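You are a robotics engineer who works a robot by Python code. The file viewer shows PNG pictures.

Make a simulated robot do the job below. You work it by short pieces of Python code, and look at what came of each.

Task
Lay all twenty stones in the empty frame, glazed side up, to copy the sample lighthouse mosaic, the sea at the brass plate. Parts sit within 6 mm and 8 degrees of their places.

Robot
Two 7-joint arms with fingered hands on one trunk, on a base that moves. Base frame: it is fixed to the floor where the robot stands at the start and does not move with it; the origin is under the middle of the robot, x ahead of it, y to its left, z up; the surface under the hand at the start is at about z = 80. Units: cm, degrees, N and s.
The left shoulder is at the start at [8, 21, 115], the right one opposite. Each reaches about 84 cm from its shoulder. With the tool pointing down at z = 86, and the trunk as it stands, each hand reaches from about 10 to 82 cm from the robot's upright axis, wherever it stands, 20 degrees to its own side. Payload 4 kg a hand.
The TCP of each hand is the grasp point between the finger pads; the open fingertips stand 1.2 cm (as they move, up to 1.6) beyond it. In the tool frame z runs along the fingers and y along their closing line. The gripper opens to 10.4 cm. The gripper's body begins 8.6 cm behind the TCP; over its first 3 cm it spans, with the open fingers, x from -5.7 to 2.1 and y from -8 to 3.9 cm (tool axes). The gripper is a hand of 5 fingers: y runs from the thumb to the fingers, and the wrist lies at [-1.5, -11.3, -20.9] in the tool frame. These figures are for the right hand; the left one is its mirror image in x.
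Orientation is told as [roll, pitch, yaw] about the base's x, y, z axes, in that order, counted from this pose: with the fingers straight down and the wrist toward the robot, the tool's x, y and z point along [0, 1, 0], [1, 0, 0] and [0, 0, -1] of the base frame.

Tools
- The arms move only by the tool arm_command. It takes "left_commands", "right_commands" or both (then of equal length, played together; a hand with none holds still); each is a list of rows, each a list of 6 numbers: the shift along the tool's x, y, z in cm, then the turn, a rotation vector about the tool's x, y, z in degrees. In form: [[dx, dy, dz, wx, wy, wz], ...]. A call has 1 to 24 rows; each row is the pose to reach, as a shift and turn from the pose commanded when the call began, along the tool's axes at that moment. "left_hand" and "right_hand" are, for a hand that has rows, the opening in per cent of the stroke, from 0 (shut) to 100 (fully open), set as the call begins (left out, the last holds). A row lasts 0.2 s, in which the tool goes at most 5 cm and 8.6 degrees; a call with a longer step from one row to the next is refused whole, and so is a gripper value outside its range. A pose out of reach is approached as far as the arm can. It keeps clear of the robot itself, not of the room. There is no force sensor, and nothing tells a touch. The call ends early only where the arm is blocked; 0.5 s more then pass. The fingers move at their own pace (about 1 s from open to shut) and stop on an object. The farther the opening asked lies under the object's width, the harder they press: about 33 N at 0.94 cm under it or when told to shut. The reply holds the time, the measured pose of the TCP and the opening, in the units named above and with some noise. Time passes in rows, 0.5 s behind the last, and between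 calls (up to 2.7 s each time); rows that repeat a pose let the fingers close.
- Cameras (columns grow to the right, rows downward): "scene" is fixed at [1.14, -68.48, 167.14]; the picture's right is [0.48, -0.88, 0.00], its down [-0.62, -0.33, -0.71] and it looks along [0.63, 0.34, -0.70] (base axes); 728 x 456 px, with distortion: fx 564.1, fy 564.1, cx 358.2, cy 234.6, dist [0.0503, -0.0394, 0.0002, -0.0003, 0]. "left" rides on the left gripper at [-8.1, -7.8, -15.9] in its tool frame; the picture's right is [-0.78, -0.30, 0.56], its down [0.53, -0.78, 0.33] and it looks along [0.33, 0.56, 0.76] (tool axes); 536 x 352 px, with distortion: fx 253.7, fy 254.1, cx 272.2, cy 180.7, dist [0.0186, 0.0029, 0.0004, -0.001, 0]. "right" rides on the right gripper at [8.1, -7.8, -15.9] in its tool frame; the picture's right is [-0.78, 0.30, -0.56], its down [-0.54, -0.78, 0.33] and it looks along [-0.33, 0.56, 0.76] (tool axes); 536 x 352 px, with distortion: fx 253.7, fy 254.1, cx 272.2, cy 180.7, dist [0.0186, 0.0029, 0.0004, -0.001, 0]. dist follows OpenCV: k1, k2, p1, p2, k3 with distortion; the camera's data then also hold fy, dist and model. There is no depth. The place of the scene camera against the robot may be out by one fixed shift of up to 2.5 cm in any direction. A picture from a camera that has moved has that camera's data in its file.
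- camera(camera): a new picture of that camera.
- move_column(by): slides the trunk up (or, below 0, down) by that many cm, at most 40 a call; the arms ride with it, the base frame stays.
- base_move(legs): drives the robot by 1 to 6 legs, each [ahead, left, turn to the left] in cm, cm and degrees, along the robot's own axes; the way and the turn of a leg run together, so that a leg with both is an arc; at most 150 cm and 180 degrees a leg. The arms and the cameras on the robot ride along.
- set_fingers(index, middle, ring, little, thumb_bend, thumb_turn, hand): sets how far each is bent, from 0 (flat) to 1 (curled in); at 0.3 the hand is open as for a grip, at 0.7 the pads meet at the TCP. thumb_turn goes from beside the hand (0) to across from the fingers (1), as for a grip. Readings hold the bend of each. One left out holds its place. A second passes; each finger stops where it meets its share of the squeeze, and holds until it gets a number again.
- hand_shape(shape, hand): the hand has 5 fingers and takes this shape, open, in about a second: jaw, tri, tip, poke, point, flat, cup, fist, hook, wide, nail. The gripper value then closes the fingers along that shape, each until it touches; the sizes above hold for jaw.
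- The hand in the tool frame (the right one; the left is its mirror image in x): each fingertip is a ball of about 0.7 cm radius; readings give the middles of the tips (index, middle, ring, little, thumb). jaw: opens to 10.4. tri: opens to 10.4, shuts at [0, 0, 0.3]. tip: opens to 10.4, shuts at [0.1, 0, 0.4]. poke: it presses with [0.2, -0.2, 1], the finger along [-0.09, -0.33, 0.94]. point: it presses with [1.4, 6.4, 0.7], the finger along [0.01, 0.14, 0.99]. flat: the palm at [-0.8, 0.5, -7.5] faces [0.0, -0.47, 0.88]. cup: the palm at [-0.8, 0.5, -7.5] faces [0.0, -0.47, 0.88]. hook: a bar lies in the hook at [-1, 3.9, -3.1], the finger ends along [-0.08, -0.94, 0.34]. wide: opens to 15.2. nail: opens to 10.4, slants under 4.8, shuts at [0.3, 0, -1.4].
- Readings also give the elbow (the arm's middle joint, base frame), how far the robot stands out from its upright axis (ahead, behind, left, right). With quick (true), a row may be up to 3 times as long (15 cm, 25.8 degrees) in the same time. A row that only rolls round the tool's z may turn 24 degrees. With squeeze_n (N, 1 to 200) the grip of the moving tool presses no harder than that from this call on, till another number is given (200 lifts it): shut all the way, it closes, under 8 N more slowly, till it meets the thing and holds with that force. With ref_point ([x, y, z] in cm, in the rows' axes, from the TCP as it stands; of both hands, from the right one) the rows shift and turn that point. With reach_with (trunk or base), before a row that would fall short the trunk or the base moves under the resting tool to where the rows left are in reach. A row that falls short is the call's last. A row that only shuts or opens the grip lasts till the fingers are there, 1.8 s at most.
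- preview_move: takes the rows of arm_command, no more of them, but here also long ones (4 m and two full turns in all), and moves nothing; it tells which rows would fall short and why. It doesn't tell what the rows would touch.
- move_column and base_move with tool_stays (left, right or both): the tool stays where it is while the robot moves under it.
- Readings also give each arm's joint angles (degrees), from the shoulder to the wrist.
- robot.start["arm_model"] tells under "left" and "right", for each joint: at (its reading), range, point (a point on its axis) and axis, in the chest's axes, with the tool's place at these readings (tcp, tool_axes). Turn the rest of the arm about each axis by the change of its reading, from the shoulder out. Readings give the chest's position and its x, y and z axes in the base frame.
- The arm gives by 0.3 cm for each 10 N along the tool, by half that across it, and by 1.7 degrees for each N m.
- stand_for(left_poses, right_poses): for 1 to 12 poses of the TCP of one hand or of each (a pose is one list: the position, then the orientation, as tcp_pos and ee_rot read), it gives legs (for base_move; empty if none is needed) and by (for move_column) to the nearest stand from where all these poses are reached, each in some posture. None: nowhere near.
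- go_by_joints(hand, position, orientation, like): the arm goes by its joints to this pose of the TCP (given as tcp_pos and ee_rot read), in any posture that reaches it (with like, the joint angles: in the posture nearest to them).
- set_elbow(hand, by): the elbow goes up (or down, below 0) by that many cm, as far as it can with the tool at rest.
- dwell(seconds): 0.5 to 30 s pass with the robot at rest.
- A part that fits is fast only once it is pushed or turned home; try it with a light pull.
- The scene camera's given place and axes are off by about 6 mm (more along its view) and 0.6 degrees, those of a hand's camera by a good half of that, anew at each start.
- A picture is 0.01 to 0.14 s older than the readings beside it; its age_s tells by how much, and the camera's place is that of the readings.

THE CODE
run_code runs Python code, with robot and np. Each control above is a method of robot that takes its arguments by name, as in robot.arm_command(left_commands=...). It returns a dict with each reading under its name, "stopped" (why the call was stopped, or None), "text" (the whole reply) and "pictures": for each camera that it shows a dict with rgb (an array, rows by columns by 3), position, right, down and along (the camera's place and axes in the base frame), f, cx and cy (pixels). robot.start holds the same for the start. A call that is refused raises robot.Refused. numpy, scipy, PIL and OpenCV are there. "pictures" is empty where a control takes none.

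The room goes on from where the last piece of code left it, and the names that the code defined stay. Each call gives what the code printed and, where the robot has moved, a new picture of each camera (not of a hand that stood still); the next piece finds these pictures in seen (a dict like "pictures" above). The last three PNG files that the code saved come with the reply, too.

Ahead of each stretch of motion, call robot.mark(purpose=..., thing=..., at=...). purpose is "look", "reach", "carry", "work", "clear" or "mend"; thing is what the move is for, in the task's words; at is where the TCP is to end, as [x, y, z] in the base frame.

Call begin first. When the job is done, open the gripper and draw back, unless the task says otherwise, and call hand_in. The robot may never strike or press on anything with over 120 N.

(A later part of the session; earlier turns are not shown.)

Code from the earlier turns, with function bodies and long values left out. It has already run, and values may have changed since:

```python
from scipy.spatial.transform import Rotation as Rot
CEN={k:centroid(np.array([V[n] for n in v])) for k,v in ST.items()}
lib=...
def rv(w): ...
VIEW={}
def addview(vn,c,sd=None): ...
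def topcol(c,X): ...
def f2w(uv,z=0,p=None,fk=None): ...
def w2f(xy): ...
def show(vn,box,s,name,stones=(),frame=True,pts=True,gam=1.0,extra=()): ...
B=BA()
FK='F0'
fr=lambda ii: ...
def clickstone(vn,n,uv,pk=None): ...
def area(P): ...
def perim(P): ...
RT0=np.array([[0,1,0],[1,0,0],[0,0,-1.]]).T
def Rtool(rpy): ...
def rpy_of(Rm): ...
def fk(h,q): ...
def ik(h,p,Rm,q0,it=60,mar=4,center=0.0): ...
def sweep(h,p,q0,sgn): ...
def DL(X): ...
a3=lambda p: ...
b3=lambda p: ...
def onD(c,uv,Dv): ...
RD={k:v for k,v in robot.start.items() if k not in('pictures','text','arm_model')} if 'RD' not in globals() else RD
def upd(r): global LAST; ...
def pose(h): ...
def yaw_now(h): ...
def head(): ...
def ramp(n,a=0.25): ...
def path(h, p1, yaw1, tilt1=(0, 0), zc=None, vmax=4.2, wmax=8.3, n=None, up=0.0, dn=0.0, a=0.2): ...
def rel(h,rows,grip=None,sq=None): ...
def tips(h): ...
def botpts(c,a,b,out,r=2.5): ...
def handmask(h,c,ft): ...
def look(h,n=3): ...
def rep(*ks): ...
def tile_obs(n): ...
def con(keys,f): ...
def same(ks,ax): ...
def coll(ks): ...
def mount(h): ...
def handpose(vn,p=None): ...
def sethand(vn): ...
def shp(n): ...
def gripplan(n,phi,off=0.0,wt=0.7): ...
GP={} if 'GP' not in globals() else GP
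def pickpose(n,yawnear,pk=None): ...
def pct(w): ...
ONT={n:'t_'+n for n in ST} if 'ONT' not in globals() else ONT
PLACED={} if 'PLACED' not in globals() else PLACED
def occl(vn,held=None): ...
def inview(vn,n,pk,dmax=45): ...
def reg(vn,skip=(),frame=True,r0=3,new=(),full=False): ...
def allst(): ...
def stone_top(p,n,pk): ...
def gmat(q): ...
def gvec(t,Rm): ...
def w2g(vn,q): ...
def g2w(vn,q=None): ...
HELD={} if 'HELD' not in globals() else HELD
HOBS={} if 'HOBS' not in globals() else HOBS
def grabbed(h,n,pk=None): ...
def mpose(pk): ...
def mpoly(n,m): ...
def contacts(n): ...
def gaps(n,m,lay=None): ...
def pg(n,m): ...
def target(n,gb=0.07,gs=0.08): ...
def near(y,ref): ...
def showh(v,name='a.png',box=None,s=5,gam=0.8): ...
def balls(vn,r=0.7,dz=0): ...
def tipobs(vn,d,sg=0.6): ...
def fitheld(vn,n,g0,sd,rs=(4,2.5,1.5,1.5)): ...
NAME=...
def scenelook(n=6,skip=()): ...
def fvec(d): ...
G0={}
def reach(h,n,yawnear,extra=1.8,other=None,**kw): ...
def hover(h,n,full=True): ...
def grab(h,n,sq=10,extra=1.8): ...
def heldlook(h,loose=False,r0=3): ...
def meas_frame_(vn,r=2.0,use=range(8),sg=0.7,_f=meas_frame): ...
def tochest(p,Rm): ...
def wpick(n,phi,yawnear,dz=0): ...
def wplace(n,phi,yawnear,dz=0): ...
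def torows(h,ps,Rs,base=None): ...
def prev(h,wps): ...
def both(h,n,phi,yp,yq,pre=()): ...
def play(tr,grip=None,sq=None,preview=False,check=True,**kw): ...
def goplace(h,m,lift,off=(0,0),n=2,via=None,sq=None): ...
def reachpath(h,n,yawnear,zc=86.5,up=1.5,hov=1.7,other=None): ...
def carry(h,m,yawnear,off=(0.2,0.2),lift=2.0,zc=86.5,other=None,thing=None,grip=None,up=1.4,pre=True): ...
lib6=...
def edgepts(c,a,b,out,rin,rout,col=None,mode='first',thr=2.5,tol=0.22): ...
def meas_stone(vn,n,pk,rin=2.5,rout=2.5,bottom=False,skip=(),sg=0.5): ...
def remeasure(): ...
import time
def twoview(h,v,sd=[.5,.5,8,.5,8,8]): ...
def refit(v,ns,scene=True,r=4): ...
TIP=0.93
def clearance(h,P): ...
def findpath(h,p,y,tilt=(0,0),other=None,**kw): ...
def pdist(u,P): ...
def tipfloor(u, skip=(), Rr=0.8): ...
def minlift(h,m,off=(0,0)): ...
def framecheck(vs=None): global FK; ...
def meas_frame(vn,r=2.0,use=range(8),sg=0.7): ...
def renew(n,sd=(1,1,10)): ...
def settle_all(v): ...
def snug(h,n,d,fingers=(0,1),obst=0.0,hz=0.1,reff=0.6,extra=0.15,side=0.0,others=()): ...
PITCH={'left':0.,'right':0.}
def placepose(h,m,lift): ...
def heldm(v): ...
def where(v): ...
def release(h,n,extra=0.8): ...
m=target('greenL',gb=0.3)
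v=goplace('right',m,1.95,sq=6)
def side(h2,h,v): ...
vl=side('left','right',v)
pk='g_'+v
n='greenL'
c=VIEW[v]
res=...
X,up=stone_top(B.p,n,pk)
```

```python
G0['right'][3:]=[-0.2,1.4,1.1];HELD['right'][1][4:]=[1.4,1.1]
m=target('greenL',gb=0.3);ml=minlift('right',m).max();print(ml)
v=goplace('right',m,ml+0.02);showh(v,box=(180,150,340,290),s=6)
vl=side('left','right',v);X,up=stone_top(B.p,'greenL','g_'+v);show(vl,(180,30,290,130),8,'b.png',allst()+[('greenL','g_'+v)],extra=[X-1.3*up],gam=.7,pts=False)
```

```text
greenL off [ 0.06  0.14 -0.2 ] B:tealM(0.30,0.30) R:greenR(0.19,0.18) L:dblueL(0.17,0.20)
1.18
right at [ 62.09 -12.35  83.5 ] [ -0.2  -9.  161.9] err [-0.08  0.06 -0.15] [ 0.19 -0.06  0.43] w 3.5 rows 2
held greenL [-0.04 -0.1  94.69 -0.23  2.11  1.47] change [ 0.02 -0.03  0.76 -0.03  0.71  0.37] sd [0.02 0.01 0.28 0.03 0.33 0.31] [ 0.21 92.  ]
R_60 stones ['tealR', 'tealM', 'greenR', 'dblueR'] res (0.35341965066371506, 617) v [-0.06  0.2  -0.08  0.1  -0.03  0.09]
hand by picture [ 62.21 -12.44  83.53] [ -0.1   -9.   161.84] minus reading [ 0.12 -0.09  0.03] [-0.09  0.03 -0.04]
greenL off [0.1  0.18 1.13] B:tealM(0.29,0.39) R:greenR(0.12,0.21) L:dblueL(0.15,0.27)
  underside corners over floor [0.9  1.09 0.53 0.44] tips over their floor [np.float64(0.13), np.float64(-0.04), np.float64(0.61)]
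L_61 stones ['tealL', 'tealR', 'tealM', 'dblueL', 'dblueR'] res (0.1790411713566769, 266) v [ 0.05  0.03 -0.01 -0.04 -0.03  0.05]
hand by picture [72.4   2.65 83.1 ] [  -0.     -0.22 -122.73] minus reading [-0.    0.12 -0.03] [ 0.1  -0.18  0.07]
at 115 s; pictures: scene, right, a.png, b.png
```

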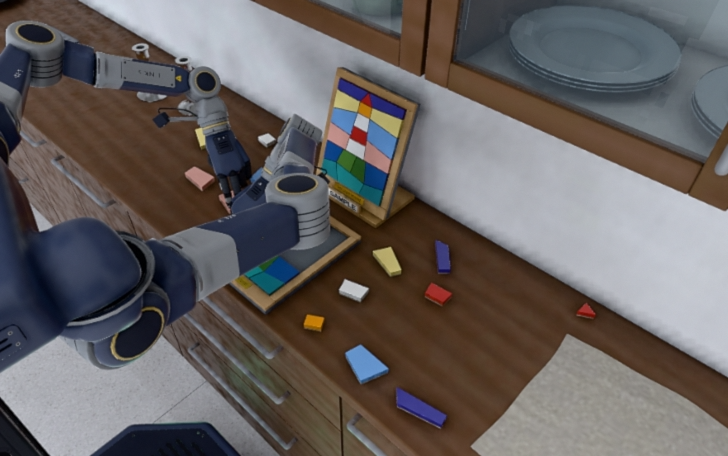

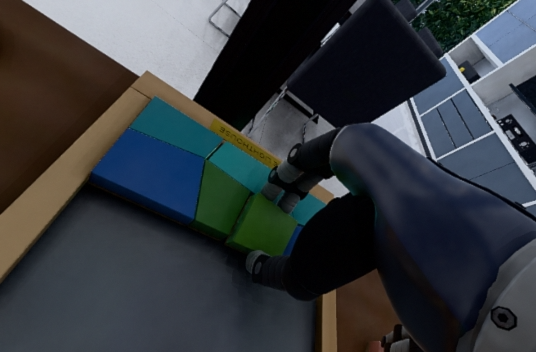

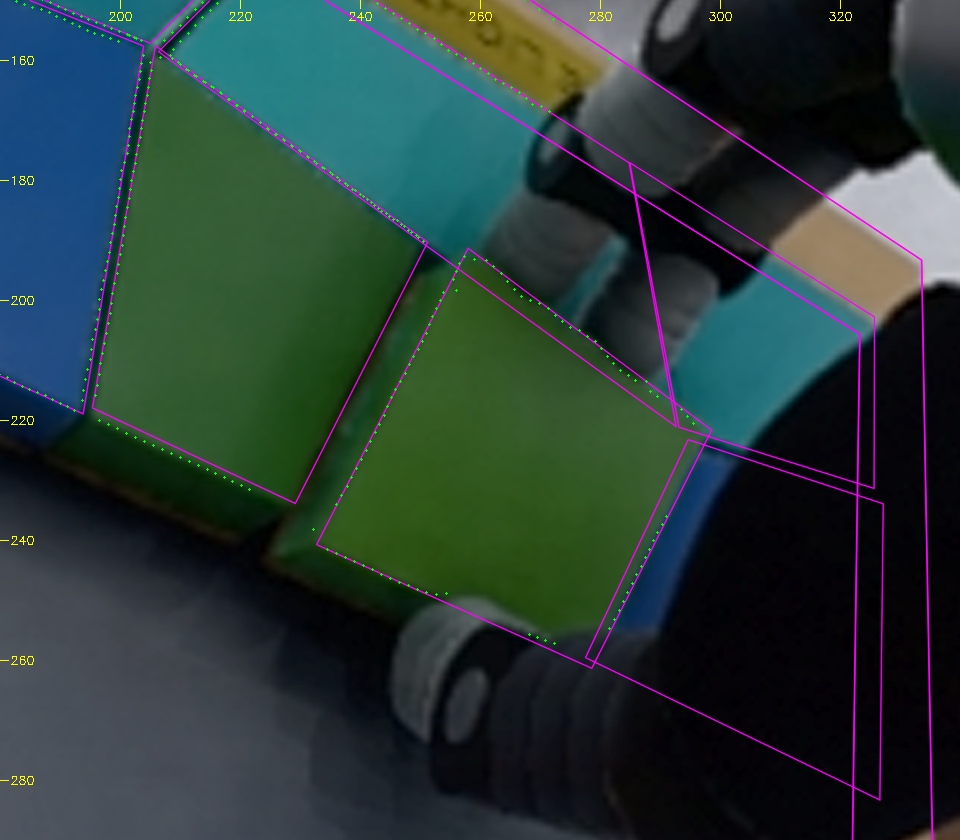

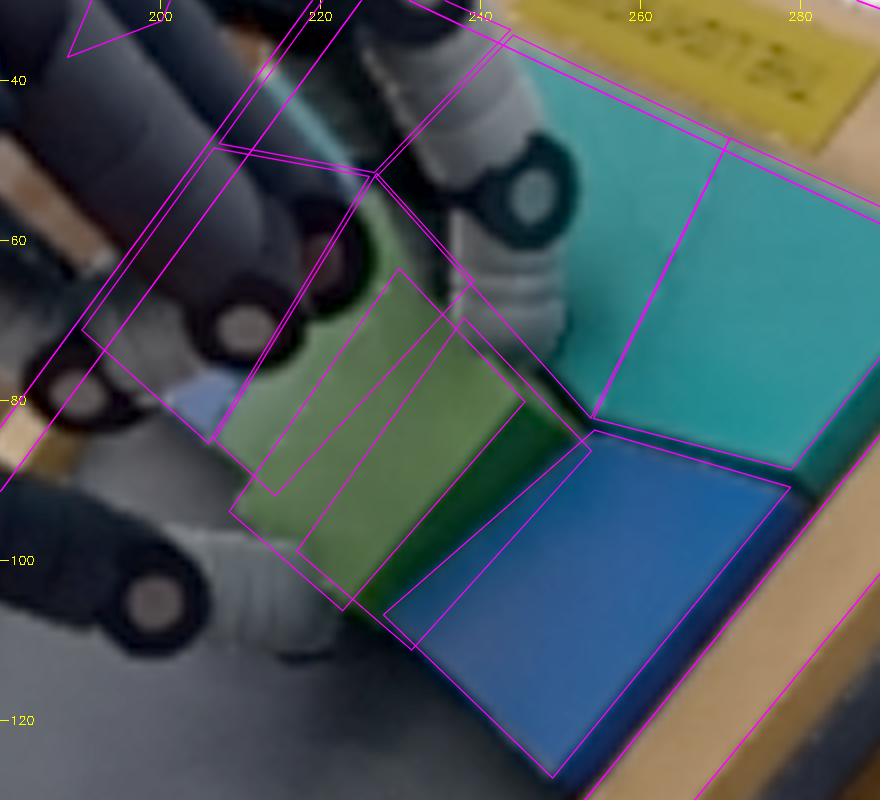

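```python
v=release('right','greenL',extra=0.6);print(RD['right_fingertips']);showh(v,box=(180,150,340,290),s=6)
vl=look('left');reg(vl,skip=list(ONT),new=['greenL']);sethand(vl);pg('greenL',mpose(PLACED['greenL']));show(vl,(180,30,290,130),8,'b.png',allst(),gam=.7,pts=False)
```

```text
R_62 stones ['tealL', 'tealR', 'tealM', 'greenR', 'dblueR', 'greenL'] res (0.33674582601945, 794) v [-0.03  0.18 -0.06  0.12 -0.03  0.11]
hand by picture [ 62.16 -12.39  83.5 ] [ -0.08  -9.03 161.84] minus reading [ 0.1  -0.06  0.04] [-0.1   0.07 -0.04]
greenL off [-0.18  0.2  -1.46] B:tealM(0.37,0.27) R:greenR(0.47,0.37) L:dblueL(-0.04,-0.10)
[[0.84, 3.02, 0.44], [-0.87, 3.05, 0.43], [-2.47, -0.57, -5.9], [-3.6, -0.82, -6.53], [0.04, -3.22, 0.28]]
L_63 stones ['tealL', 'tealR', 'tealM', 'dblueL', 'greenR', 'dblueR', 'greenL'] res (0.2574547673537717, 411) v [ 0.04  0.02 -0.   -0.06 -0.01  0.1 ]
hand by picture [72.39  2.64 83.1 ] [   0.01   -0.19 -122.76] minus reading [-0.01  0.1  -0.03] [ 0.12 -0.21  0.05]
greenL off [-0.02  0.1  -1.42] B:tealM(0.29,0.20) R:greenR(0.30,0.20) L:dblueL(0.14,0.09)
at 117 s; pictures: scene, right, a.png, b.png
```

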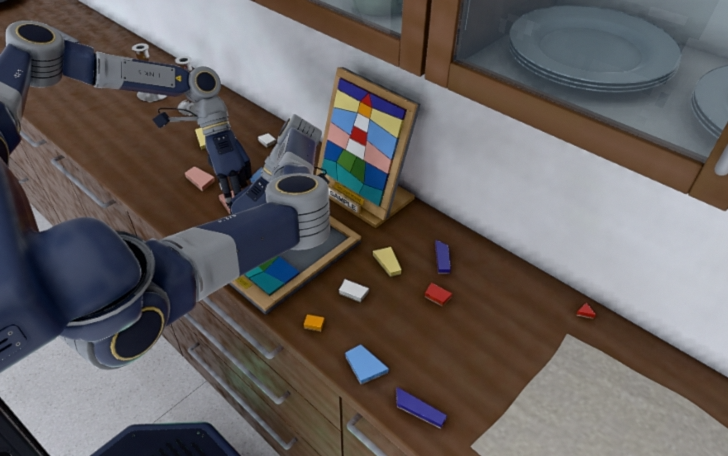

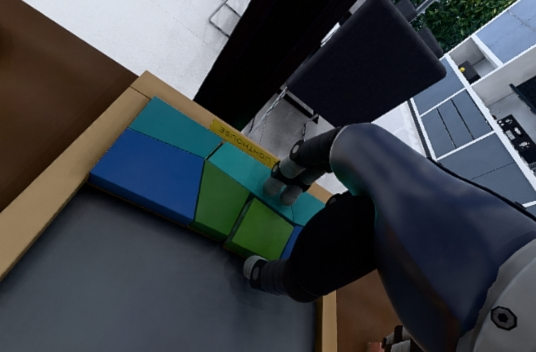

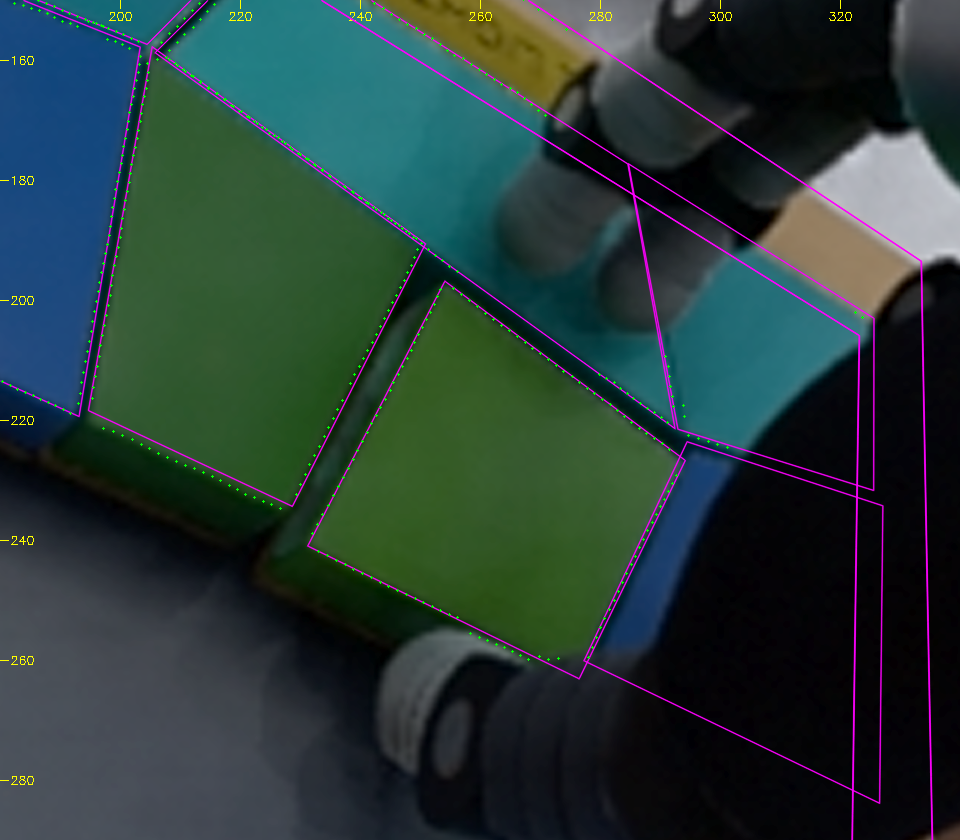

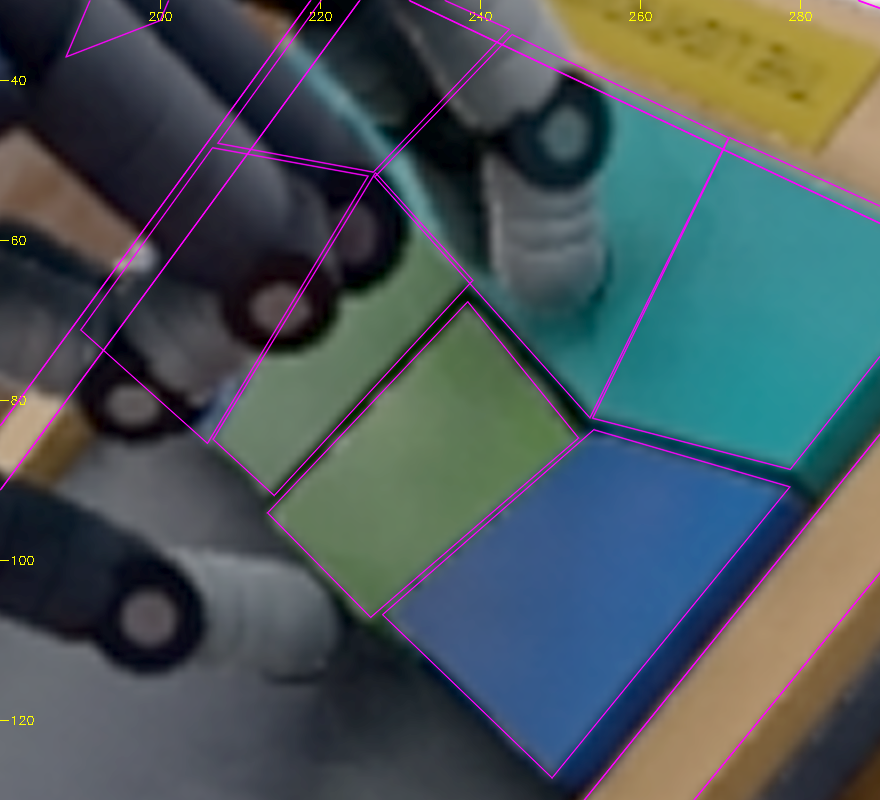

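```python
for k in B.p:
    if k[:2]=='v_' and VIEW[k[2:]]['name']!='scene':B.pr[k]=(np.zeros(6),np.array([.07]*3+[.12]*3))
_av=addview
def addview(vn,c,sd=None): _av(vn,c,[.07]*3+[.12]*3 if c['name']!='scene' else None)
for k in [k for k in B.obs if k[0] in('L_59','L_61')]:del B.obs[k]
t0=time.time();print(B.solve(it=4),time.time()-t0);rep('cam_left','cam_right','tz','fz','rz','g','fd','bias_left','bias_right','v_'+v);sethand(v);sethand(vl)
for n in PLACED:pg(n,mpose(PLACED[n]))
v=snug('right','greenL',(0.0,-0.3),fingers=(4,));showh(v,box=(180,150,340,290),s=5)
```

```text
(0.14726142656192567, 27512) 8.069950103759766
cam_left [-0.01 -0.07  0.   -0.28  0.48  0.07] [0.02 0.01 0.03 0.03 0.03 0.03]
cam_right [-0.27  0.47  0.35  0.24  0.46  0.67] [0.02 0.02 0.03 0.04 0.05 0.04]
tz [80.11] [0.03]
fz [81.26] [0.03]
rz [81.97] [0.03]
g [0.07] [0.01]
fd [18.33 22.31  1.59  1.64  2.59] [0.01 0.01 0.   0.01 0.01]
bias_left [0.2] [0.02]
bias_right [0.39] [0.03]
v_R_62 [-0.03  0.13  0.01  0.1  -0.05  0.05] [0.03 0.02 0.02 0.06 0.07 0.05]
hand by picture [ 62.08 -12.38  83.47] [ -0.11  -8.98 161.88] minus reading [ 0.02 -0.05  0.01] [-0.09  0.01 -0.  ]
hand by picture [72.42  2.71 83.1 ] [   0.02   -0.18 -122.73] minus reading [ 0.02  0.17 -0.03] [ 0.12 -0.22  0.07]
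tealL off [ 0.01 -0.1   0.26] B:rim(0.04,0.06) R:tealM(0.01,0.06) T:dblueL(0.14,0.21) L:rim(0.16,0.19)
tealR off [ 0.08 -0.12  0.38] B:rim(0.00,0.04) R:rim(0.07,0.10) T:dblueR(0.03,0.05) L:tealM(0.17,0.21)
tealM off [-0.04 -0.11 -0.36] B:rim(0.05,0.01) R:tealR(0.21,0.17) T:greenL(0.27,0.34) T:greenR(-0.05,-0.05) L:tealL(0.06,0.01)
dblueL off [-0.13 -0.02 -0.65] B:tealL(0.21,0.14) R:greenL(-0.04,-0.00) L:rim(0.05,-0.01)
greenR off [ 0.11 -0.27 -0.25] B:tealM(-0.05,-0.05) R:dblueR(0.12,0.08) L:greenL(0.36,0.43)
dblueR off [ 0.11 -0.14  0.21] B:tealR(0.05,0.03) R:rim(0.04,0.06) L:greenR(0.08,0.12)
greenL off [-0.14  0.16 -1.21] B:tealM(0.35,0.28) R:greenR(0.43,0.35) L:dblueL(0.00,-0.04)
free 0.39 pitch -10.0
clearance (np.float64(9.6), 'wrist/sample')
right at [ 61.39 -12.01  83.35] [ -0.2  -9.9 162. ] err [ 0.1   0.16 -0.15] [ 0.16 -0.15  0.08] w 4.76 rows 4
R_64 stones ['tealR', 'tealM', 'greenR', 'dblueR', 'greenL'] res (0.23158887118470942, 785) v [ 0.04  0.08 -0.2   0.03  0.07  0.13]
hand by picture [ 61.47 -12.2   83.46] [  0.01 -10.   161.83] minus reading [ 0.08 -0.19  0.11] [-0.17  0.16 -0.14]
greenL off [-0.22 -0.07 -0.77] B:tealM(0.10,0.06) R:greenR(0.45,0.40) L:dblueL(-0.01,-0.02)
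at 118 s; pictures: scene, right, a.png
```

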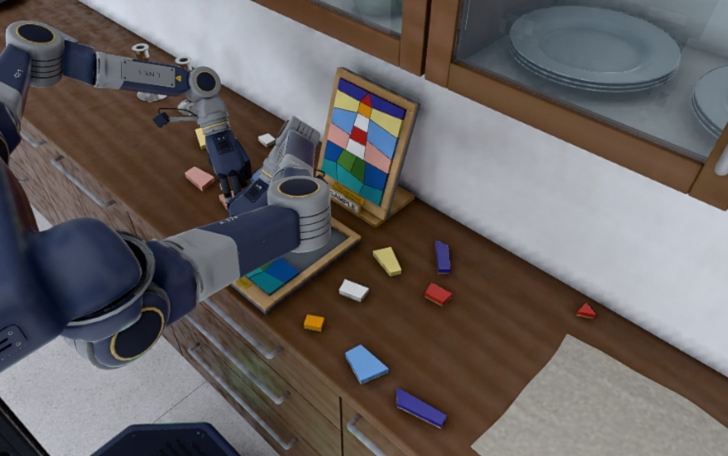

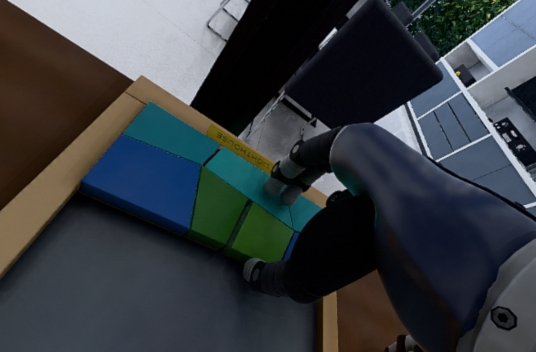

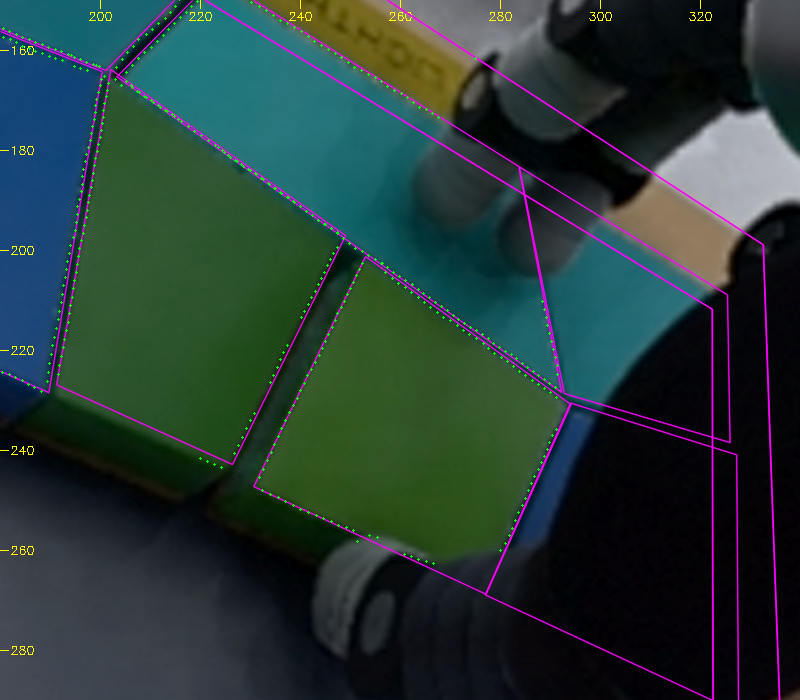

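```python
src=lib[lib.index('def mkobs'):lib.index('PTS={}')].replace("r=r+bias[ei]*p['bias_'+c['name']][0]","r=r+b1*p['bias_'+c['name']][0]+b2*p['gb_'+c['name']][0]").replace("    def fn(p):","    if bias is not None:b1=bias[ei]==1;b2=bias[ei]==2;sg=sg*(2 if b2.any() else 1)\n    def fn(p):").replace("(['bias_'+c['name']] if","(['bias_'+c['name'],'gb_'+c['name']] if")
exec(src)
for k in('left','right','scene'):B.add('gb_'+k,0.35,0.2)
src=lib6[lib6.index('def meas_stone'):lib6.index('def remeasure')].replace("bias.append(1. if face<=0 else 0.)","bias.append(2 if i in nb else 1. if face<=0 else 0.)").replace("    k=len(X);","    there=[x[0] for x in VIEW[vn].get('placed',PLACED.items())]+[n] if 'placed' in VIEW[vn] else list(PLACED)\n    nb=[t[0] for t in CT[n] if t[1] in there] if pk[0]=='p' else []\n    k=len(X);")
exec(src)
remeasure();print(B.solve(it=5));rep('cam_left','cam_right','tz','fz','rz','g','fd','bias_left','bias_right','gb_left','gb_right','gb_scene','v_'+v);sethand(v);sethand(vl)
for n in PLACED:pg(n,mpose(PLACED[n]))
```

```text
(0.12437655887257672, 28378)
cam_left [ 0.02 -0.07  0.11 -0.29  0.45  0.07] [0.02 0.01 0.03 0.03 0.03 0.03]
cam_right [-0.2   0.42  0.51  0.1   0.33  0.58] [0.02 0.02 0.03 0.04 0.05 0.04]
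tz [80.13] [0.03]
fz [81.31] [0.03]
rz [82.02] [0.03]
g [0.14] [0.01]
fd [18.18 22.15  1.58  1.63  2.57] [0.01 0.01 0.   0.01 0.01]
bias_left [-0.13] [0.02]
bias_right [-0.01] [0.03]
gb_left [0.27] [0.05]
gb_right [0.39] [0.05]
gb_scene [0.29] [0.11]
v_R_64 [ 0.04  0.03 -0.13 -0.05  0.05  0.04] [0.03 0.03 0.02 0.06 0.08 0.06]
hand by picture [ 61.4  -12.17  83.43] [ -0.06  -9.9  161.86] minus reading [ 0.01 -0.16  0.08] [-0.13  0.05 -0.11]
hand by picture [72.38  2.6  83.11] [  -0.02   -0.23 -122.72] minus reading [-0.02  0.06 -0.02] [ 0.09 -0.16  0.08]
tealL off [ 0.05 -0.   -0.14] B:rim(0.11,0.08) R:tealM(0.05,0.09) T:dblueL(0.14,0.18) L:rim(0.18,0.19)
tealR off [ 0.04 -0.05  0.22] B:rim(0.04,0.06) R:rim(0.12,0.12) T:dblueR(0.04,0.06) L:tealM(0.20,0.22)
tealM off [-0.02 -0.05 -0.3 ] B:rim(0.06,0.02) R:tealR(0.22,0.20) T:greenL(0.02,0.06) T:greenR(-0.07,-0.09) L:tealL(0.09,0.05)
dblueL off [-0.09  0.   -0.67] B:tealL(0.18,0.14) R:greenL(0.09,0.10) L:rim(0.07,0.02)
greenR off [ 0.13 -0.28 -0.  ] B:tealM(-0.09,-0.07) R:dblueR(0.09,0.08) L:greenL(0.40,0.46)
dblueR off [ 0.06 -0.15  0.13] B:tealR(0.06,0.04) R:rim(0.07,0.09) L:greenR(0.08,0.09)
greenL off [-0.15 -0.11 -0.75] B:tealM(0.06,0.02) R:greenR(0.46,0.40) L:dblueL(0.09,0.09)
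at 118 s; pictures: none, as the robot has not moved
```

```python
DEPTH=0.3
GP['pinkL']=gripplan('pinkL',0,wt=0.6,off=0.1);GP['white2']=gripplan('white2',90)
both('right','white2',90,182,-14)
Pr,pr=reachpath('right','white2',182,up=1.8);print(len(Pr))
```

```text
pinkL finger edge spans [-1.7  1.8] thumb edge [-2.1  2. ] width 5.88 phi -3.9
white2 finger edge spans [-2.4  2.2] thumb edge [-2.7  2.5] width 2.86 phi 90.0
white2 90 [ 63. -35.  81. 182.] [ 65. -15.  83. -14.] rows->wp {1: 0, 2: 1, 3: 2, 4: 3, 5: 3, 6: 4} right hand would fall short: row 1, 2, 3 (row 1: joint 6, 7 at its end (1 is at the shoulder); short by 2.3 cm and 2.0 degrees; another posture of the arm reaches the last pose; with reach_with the robot looks for a place from which the rows are in reach)
r
path variant 1 0 clearance (np.float64(8.5), 'wrist/sample')
8
at 118 s; pictures: scene
```

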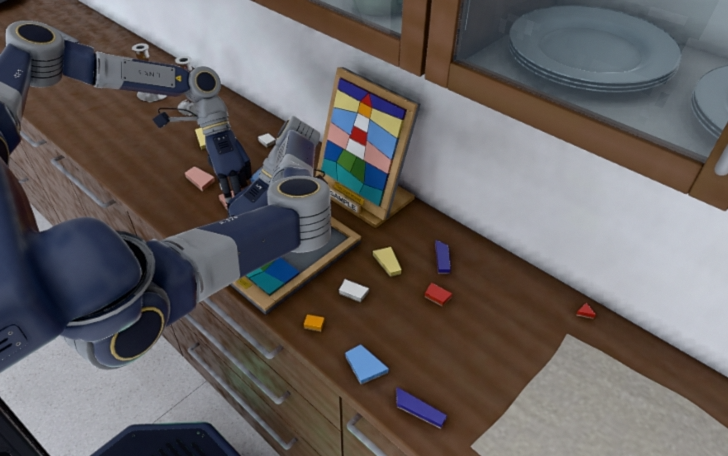

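```python
def prev(h,wps):
    y0=yaw_now(h);p0=pose(h)[0];P=[];lab=[]
    for i,w in enumerate(wps):
        w=np.array(w,float);k=int(abs(w[3]-y0)//70)+1;pt=w[4] if len(w)>4 else 0
        for j in range(1,k+1):P.append((p0+(w[:3]-p0)*j/k,Rtool([0,0,y0+(w[3]-y0)*j/k])@rv([pt*j/k,0,0])));lab.append(i)
        p0,y0=w[:3],w[3]
    t=robot.preview_move(**{h+'_commands':torows(h,[x[0] for x in P],[x[1] for x in P])})['text'];print('rows->wp',lab,t.split('\n')[0])
both('right','white2',90,182,-14);both('right','white2',270,2,166)
```

```text
white2 90 [ 63. -35.  81. 182.] [ 65. -15.  83. -14.] rows->wp [0, 1, 2, 3, 3, 3, 4] every row is in reach
white2 270 [ 63. -35.  81.   2.] [ 65. -15.  83. 166.] rows->wp [0, 0, 0, 1, 2, 3, 3, 3, 4] every row is in reach
at 118 s; pictures: scene
```

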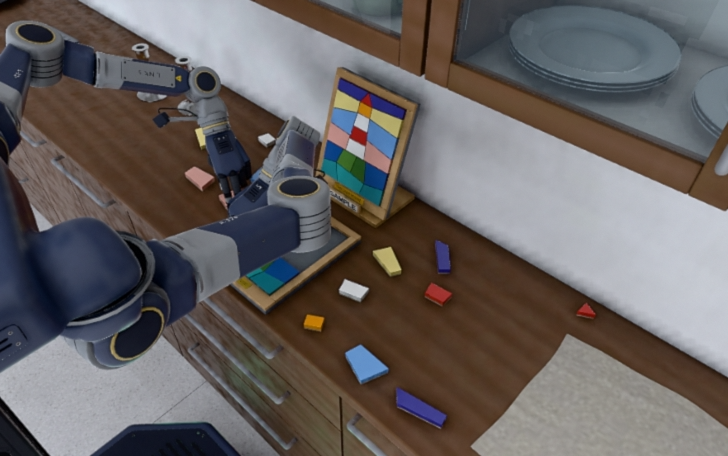

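```python
def close(h,n,sq=10):
    r=rel(h,[[0]*6],grip=0,sq=sq);print('width',r[h+'_grip_width'],'of',round(GP[n]['w'],2),np.array(r[h+'_fingertips'])[[0,1,4]].tolist())
    v=grabbed(h,n);G0[h]=HELD[h][1].copy();print('tip centres under top',(B.p['tz'][0]+B.p['h'][0]-tips(h)[[0,1,4],2]).round(2))
    assert RD[h+'_grip_width']>GP[n]['w']-1.0;return v
p,y=pickpose('pinkL',yaw_now('left'),ONT['pinkL']);p0=pose('left')[0]
Pl=np.array([np.r_[p[:2],z,0,0,y] for z in np.r_[np.full(len(Pr)-3,p0[2]),np.linspace(p0[2],p[2],4)[1:]]])
robot.mark(purpose='reach',thing=NAME['pinkL']+' and '+NAME['white2'],at=p.round(2).tolist())
play({'right':Pr,'left':Pl},grip={'left':pct(GP['pinkL']['w']+1.8)})
vr=hover('right','white2',full=False)
v=close('left','pinkL');showh(v,'b.png',box=(220,160,380,310),s=4)
m=target('pinkL',gb=0.0,gs=0.1);print('minlift',minlift('left',m))
v=carry('left',m,253,off=(0.3,0.45),lift=2.0,zc=85.5);showh(v,box=(180,100,440,340),s=5)
```

```text
right at [ 63.11 -34.6   83.13] [   0.1    0.1 -178. ] err [-0.02  0.12 -0.05] [-0.1  -0.1  -0.19] w 4.65 rows 8
left at [72.69  2.   81.39] [   0.     0.1 -122.8] err [ 0.08 -0.24 -0.09] [ 0.08 -0.05 -0.09] w 7.89 rows 8
R_65 stones ['white2', 'blueL'] res (0.1290295614045351, 287) v [-0.07 -0.14  0.06 -0.04  0.03 -0.02]
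hand by picture [ 63.03 -34.74  83.06] [   0.04    0.03 -178.06] minus reading [-0.08 -0.14 -0.07] [ 0.06  0.08 -0.06]
to go [ 0.1   0.03 -1.58] 0.3
width 5.48 of 5.88 [[-0.81, 3.21, 0.39], [0.9, 3.17, 0.35], [-0.04, -3.82, 0.33]]
L_66 stones ['blueR', 'tealL', 'tealR', 'tealM', 'dblueL', 'greenR', 'dblueR', 'greenL'] res (0.3769781007263146, 695) v [ 0.07  0.03 -0.02  0.01 -0.    0.07]
held pinkL [-0.44 -0.22  3.87 -0.08 -0.08 -0.1 ] change [-0.19 -0.02 -0.08 -0.01  0.07  0.11] sd [0.01 0.01 0.25 0.02 0.18 0.17] [  0.27 120.  ]
hand by picture [72.63  2.1  81.5 ] [   0.15    0.21 -122.78] minus reading [-0.06  0.1   0.11] [-0.07 -0.13  0.02]
tip centres under top [0.34 0.29 0.25]
pinkL off [-0.02 -0.1  -0.74] B:dblueL(0.05,0.03) B:greenL(0.11,0.11) L:rim(0.15,0.09)
minlift [-0.05 -0.09  0.6 ]
path variant 1 0 clearance (np.float64(13.1), 'wrist/cupboard')
left at [ 67.13 -10.13  84.56] [  -0.2    0.3 -108.9] err [ 0.01  0.25 -0.12] [0.35 0.09 0.14] w 5.24 rows 7
held pinkL [-0.31 -0.1   3.79 -0.1  -1.87 -0.09] change [ 0.13  0.12 -0.09 -0.02 -1.79  0.01] sd [0.01 0.01 0.19 0.03 0.28 0.26] [  0.26 140.  ]
L_67 stones ['white2', 'orange', 'tealL', 'tealR', 'tealM', 'dblueL', 'greenR', 'dblueR', 'greenL'] res (0.2638949822873156, 998) v [-0.11  0.04  0.02  0.02  0.09  0.05]
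hand by picture [ 67.29 -10.04  84.72] [  -0.31    0.31 -108.82] minus reading [0.16 0.09 0.16] [0.04 0.1  0.08]
pinkL off [ 0.04  0.49 -0.6 ] B:dblueL(0.63,0.62) B:greenL(0.70,0.70) L:rim(0.20,0.16)
  underside corners over floor [2.1  2.07 1.94 1.95] tips over their floor [np.float64(1.99), np.float64(2.11), np.float64(1.47)]
at 124 s; pictures: scene, right, left, b.png, a.png
```

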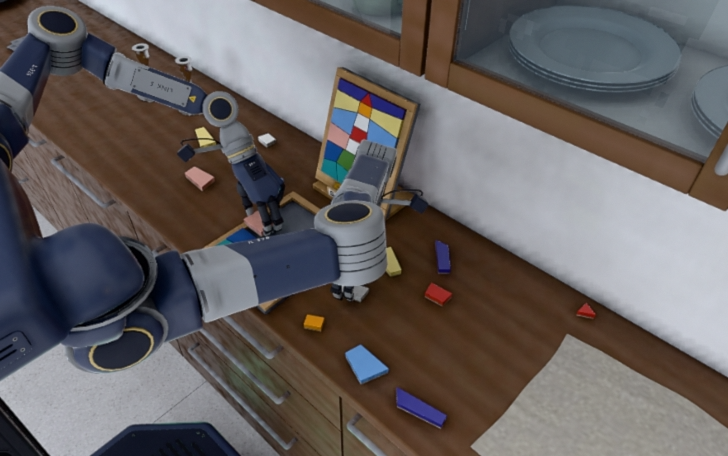

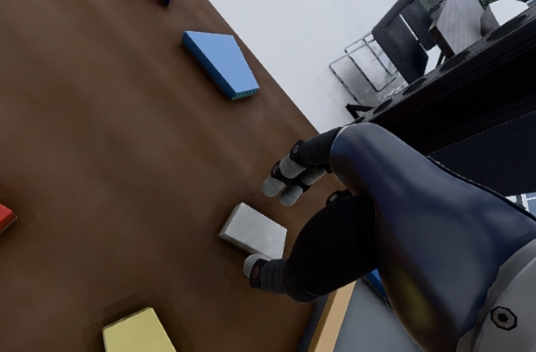

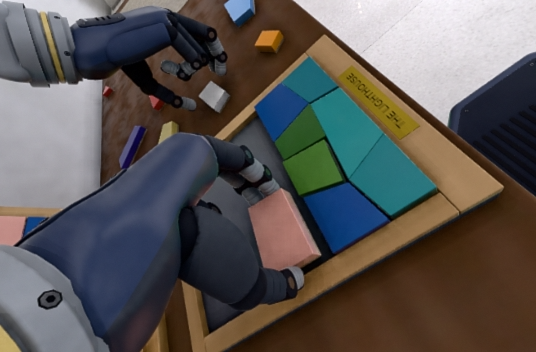

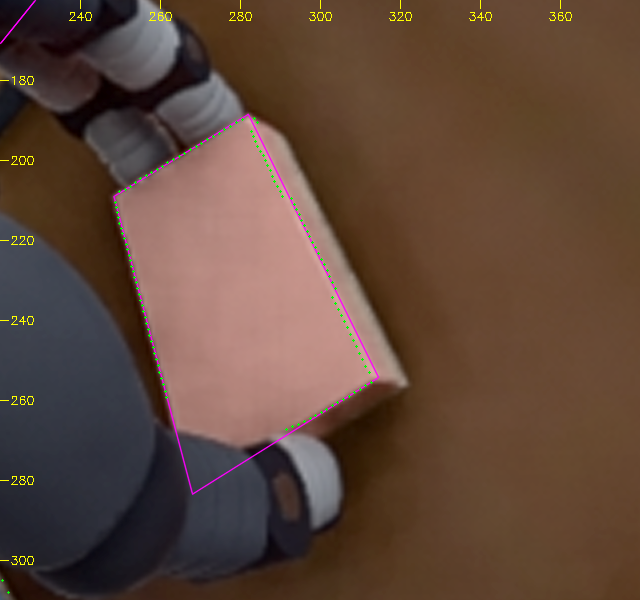

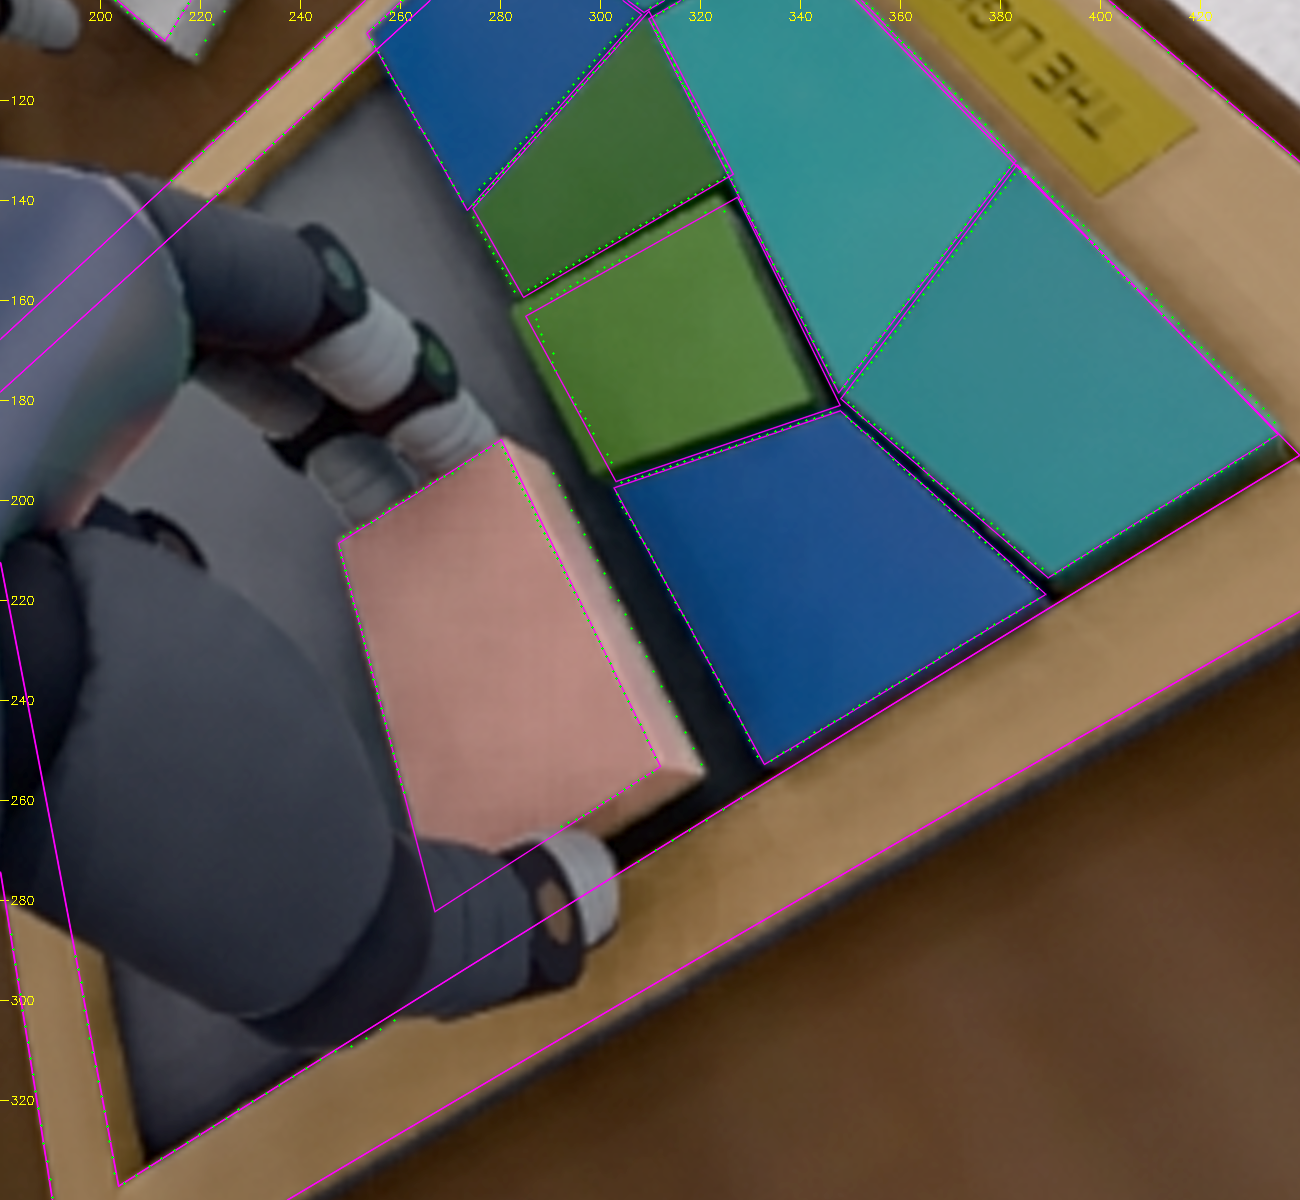

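```python
k=renew('greenL');B.p[k][:2]+=fvec((0.15,0.33));B.pr[k]=(B.p[k].copy(),np.array([1,1,10.]));B.obs.pop((v,'greenL',k[:-1]),None)
for kk in [x for x in B.obs if x[0]=='L_66' and x[1]=='greenL']:del B.obs[kk]
reg(v,new=['greenL']);sethand(v);pg('greenL',mpose(k))
m=np.r_[CEN['pinkL']+[-0.04,-0.2],0];pg('pinkL',m);PITCH['left']=4.5;G0['left'][3:]=[-0.09,-1,0];ml=minlift('left',m);print(ml)
v=goplace('left',m,ml.max()+0.03,(0,-0.05),via=[((0.2,0.75),1.3),((0.12,0.65),ml.max()+0.03),((0.05,0.25),ml.max()+0.03)],sq=7);showh(v,box=(220,120,420,300),s=5)
```

```text
L_67 stones ['white2', 'orange', 'tealL', 'tealR', 'tealM', 'dblueL', 'greenR', 'dblueR', 'greenL'] res (0.24064551407924636, 1075) v [-0.11  0.04  0.02  0.02  0.09  0.05]
hand by picture [ 67.29 -10.04  84.72] [  -0.3     0.31 -108.82] minus reading [0.16 0.09 0.16] [0.04 0.09 0.08]
greenL off [ 0.2   0.13 -1.58] B:tealM(0.38,0.28) R:greenR(0.19,0.06) L:dblueL(0.37,0.30)
pinkL off [-0.04 -0.2   0.  ] B:dblueL(-0.09,-0.04) B:greenL(-0.23,-0.21) L:rim(0.10,0.10)
[1.44 0.39 0.54]
left at [ 66.62 -10.08  83.79] [   0.1    3.9 -108.3] err [ 0.09 -0.23 -0.13] [-0.6   0.09 -0.09] w 5.38 rows 4
held pinkL [-0.4  -0.2   4.24 -0.07  0.31 -0.17] change [-0.09 -0.1   0.45  0.02  1.31 -0.17] sd [0.01 0.01 0.18 0.03 0.29 0.26] [  0.12 120.  ]
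L_68 stones ['white2', 'yellowL', 'orange', 'tealL', 'tealR', 'tealM', 'dblueL', 'greenR', 'dblueR', 'greenL'] res (0.3333787243812624, 1046) v [-0.    0.03  0.01  0.13 -0.01  0.05]
hand by picture [ 66.55 -10.04  83.8 ] [   0.03    4.01 -108.37] minus reading [-0.07  0.04  0.01] [ 0.13  0.03 -0.07]
pinkL off [ 0.04 -0.27  0.28] B:dblueL(-0.17,-0.09) B:greenL(-0.28,-0.26) L:rim(0.17,0.19)
  underside corners over floor [1.32 0.94 0.95 1.36] tips over their floor [np.float64(0.03), np.float64(0.99), np.float64(0.77)]
at 125 s; pictures: scene, left, a.png
```

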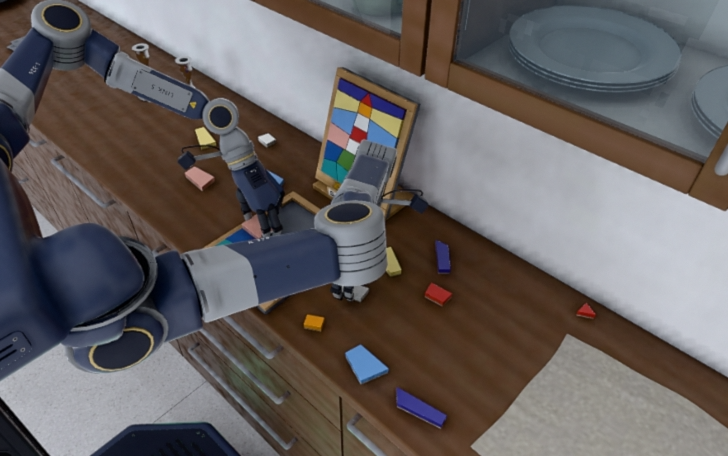

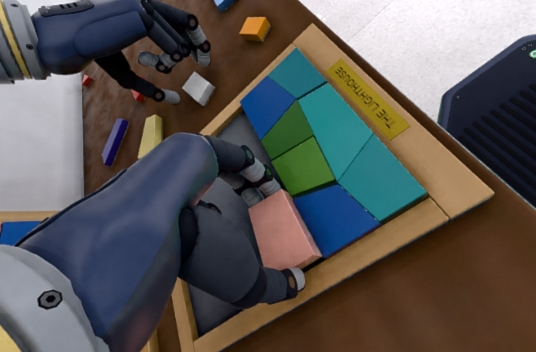

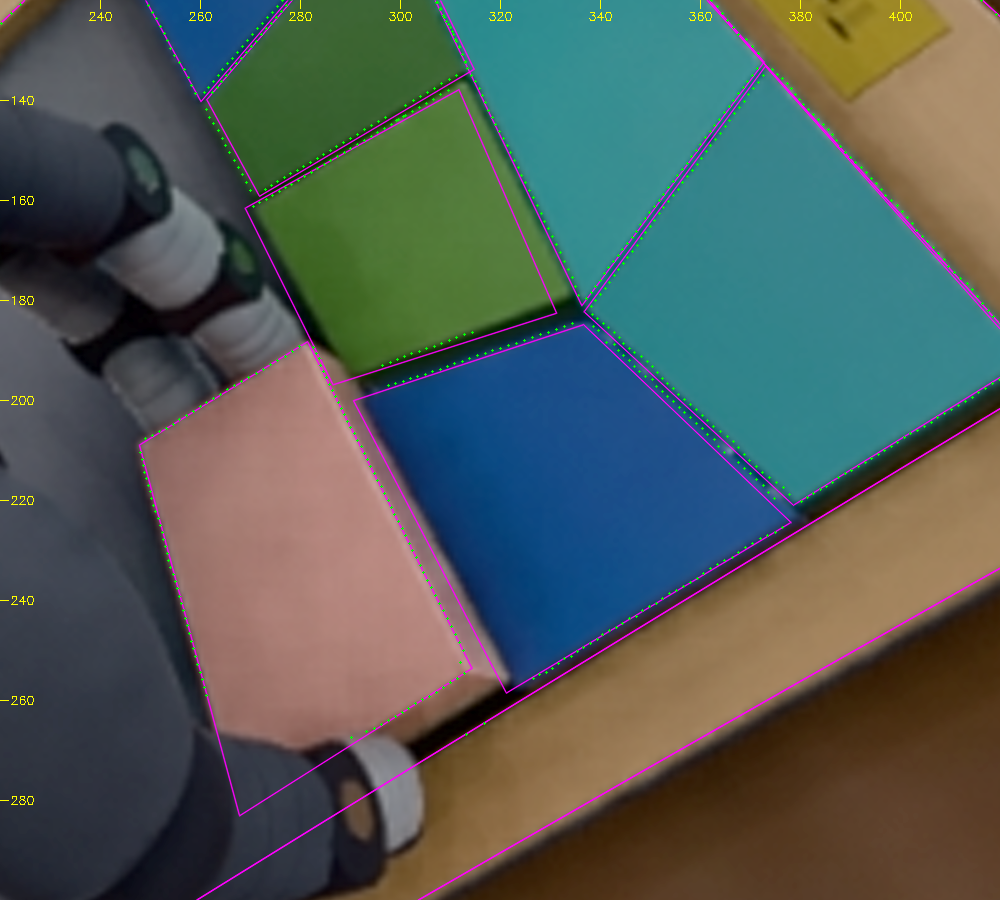

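```python
def moved(v,ns,d=(0,0),r0=4):
    for n in ns:
        B.obs.pop((v,n,PLACED[n]),None);k=renew(n);B.p[k][:2]+=fvec(d);B.pr[k]=(B.p[k].copy(),np.array([.25,.25,2.]))
    reg(v,new=ns,r0=r0);sethand(v)
    for n in ns:pg(n,mpose(PLACED[n]))
moved(v,['greenL','dblueL'],(0,-0.2));where(v)
def tipfloor(u,skip=(),Rr=0.72):
    wi,hi=B.p['fd'][:2];z=TIP;ob=[(max(0,min(wi/2-abs(u[0]-9),hi/2-abs(u[1]-11))),B.p['rz'][0]-B.p['fz'][0])]+[(pdist(u,mpoly(k,mpose(pk))),B.p['h'][0]) for k,pk in PLACED.items() if k not in skip]
    for d,hh in ob:
        if d<Rr:z=max(z,hh+TIP*np.sqrt(1-(d/Rr)**2))
    return z
m=target('pinkL',gb=0.04,gs=0.12);ml=minlift('left',m);print(ml)
assert ml.max()<0.8
v=goplace('left',m,ml.max()+0.02,sq=4)
mh=heldm(v)[0]
if min(min(g[2:]) for g in gaps('pinkL',mh) if g[1]=='rim')>-0.03:
    v=release('left','pinkL',extra=0.6)
showh(v,box=(220,120,420,300),s=5)
```

```text
L_68 stones ['white2', 'yellowL', 'orange', 'tealL', 'tealR', 'tealM', 'dblueL', 'greenR', 'dblueR', 'greenL'] res (0.24610551064229558, 1109) v [ 0.01  0.01  0.02  0.11 -0.03  0.04]
hand by picture [ 66.54 -10.04  83.8 ] [   0.05    4.02 -108.35] minus reading [-0.08  0.04  0.01] [ 0.13  0.01 -0.04]
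greenL off [ 0.21 -0.13  0.48] B:tealM(0.05,0.10) R:greenR(0.07,0.10) L:dblueL(0.36,0.43)
dblueL off [-0.07 -0.12 -0.52] B:tealL(0.06,0.03) R:greenL(0.43,0.37) L:rim(0.07,0.04)
pinkL off [ 0.05 -0.27  0.3 ] B:dblueL(-0.05,0.01) B:greenL(0.03,0.02) L:rim(0.18,0.19)
  underside corners over floor [1.32 0.94 0.95 1.36] tips over their floor [np.float64(0.94), np.float64(0.98), np.float64(0.77)]
pinkL off [-0.01 -0.2  -0.41] B:dblueL(0.06,0.05) B:greenL(0.07,0.06) L:rim(0.15,0.12)
[0.47 0.43 0.59]
left at [ 66.72 -10.07  82.88] [  -0.1    4.8 -108.9] err [ 0.09  0.01 -0.1 ] [ 0.32 -0.    0.19] w 5.41 rows 2
held pinkL [-0.38 -0.21  4.63 -0.09 -0.6   0.22] change [ 0.02 -0.01  0.39 -0.    0.4   0.22] sd [0.01 0.01 0.18 0.03 0.28 0.25] [  0.09 122.  ]
L_69 stones ['white2', 'yellowL', 'orange', 'tealL', 'tealR', 'tealM', 'dblueL', 'greenR', 'dblueR', 'greenL'] res (0.3034678164793357, 1134) v [-0.05 -0.11  0.06  0.14  0.07  0.04]
hand by picture [ 66.67 -10.07  83.01] [  -0.07    4.71 -108.9 ] minus reading [-0.05  0.    0.13] [-0.09  0.01 -0.  ]
pinkL off [ 0.04 -0.17  0.19] B:dblueL(0.06,0.11) B:greenL(0.13,0.13) L:rim(0.17,0.18)
  underside corners over floor [0.6  0.1  0.05 0.58] tips over their floor [np.float64(0.14), np.float64(0.16), np.float64(0.03)]
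L_70 stones ['white2', 'yellowL', 'orange', 'tealL', 'tealR', 'tealM', 'dblueL', 'greenR', 'dblueR', 'greenL', 'pinkL'] res (0.28185899766009054, 1295) v [-0.05 -0.1   0.06  0.16  0.07  0.03]
hand by picture [ 66.65 -10.12  82.97] [  -0.08    4.68 -108.89] minus reading [-0.13  0.11  0.02] [-0.12  0.02  0.01]
pinkL off [ 0.12 -0.17 -0.4 ] B:dblueL(0.08,0.08) B:greenL(0.10,0.09) L:rim(0.28,0.24)
at 128 s; pictures: scene, left, a.png
```

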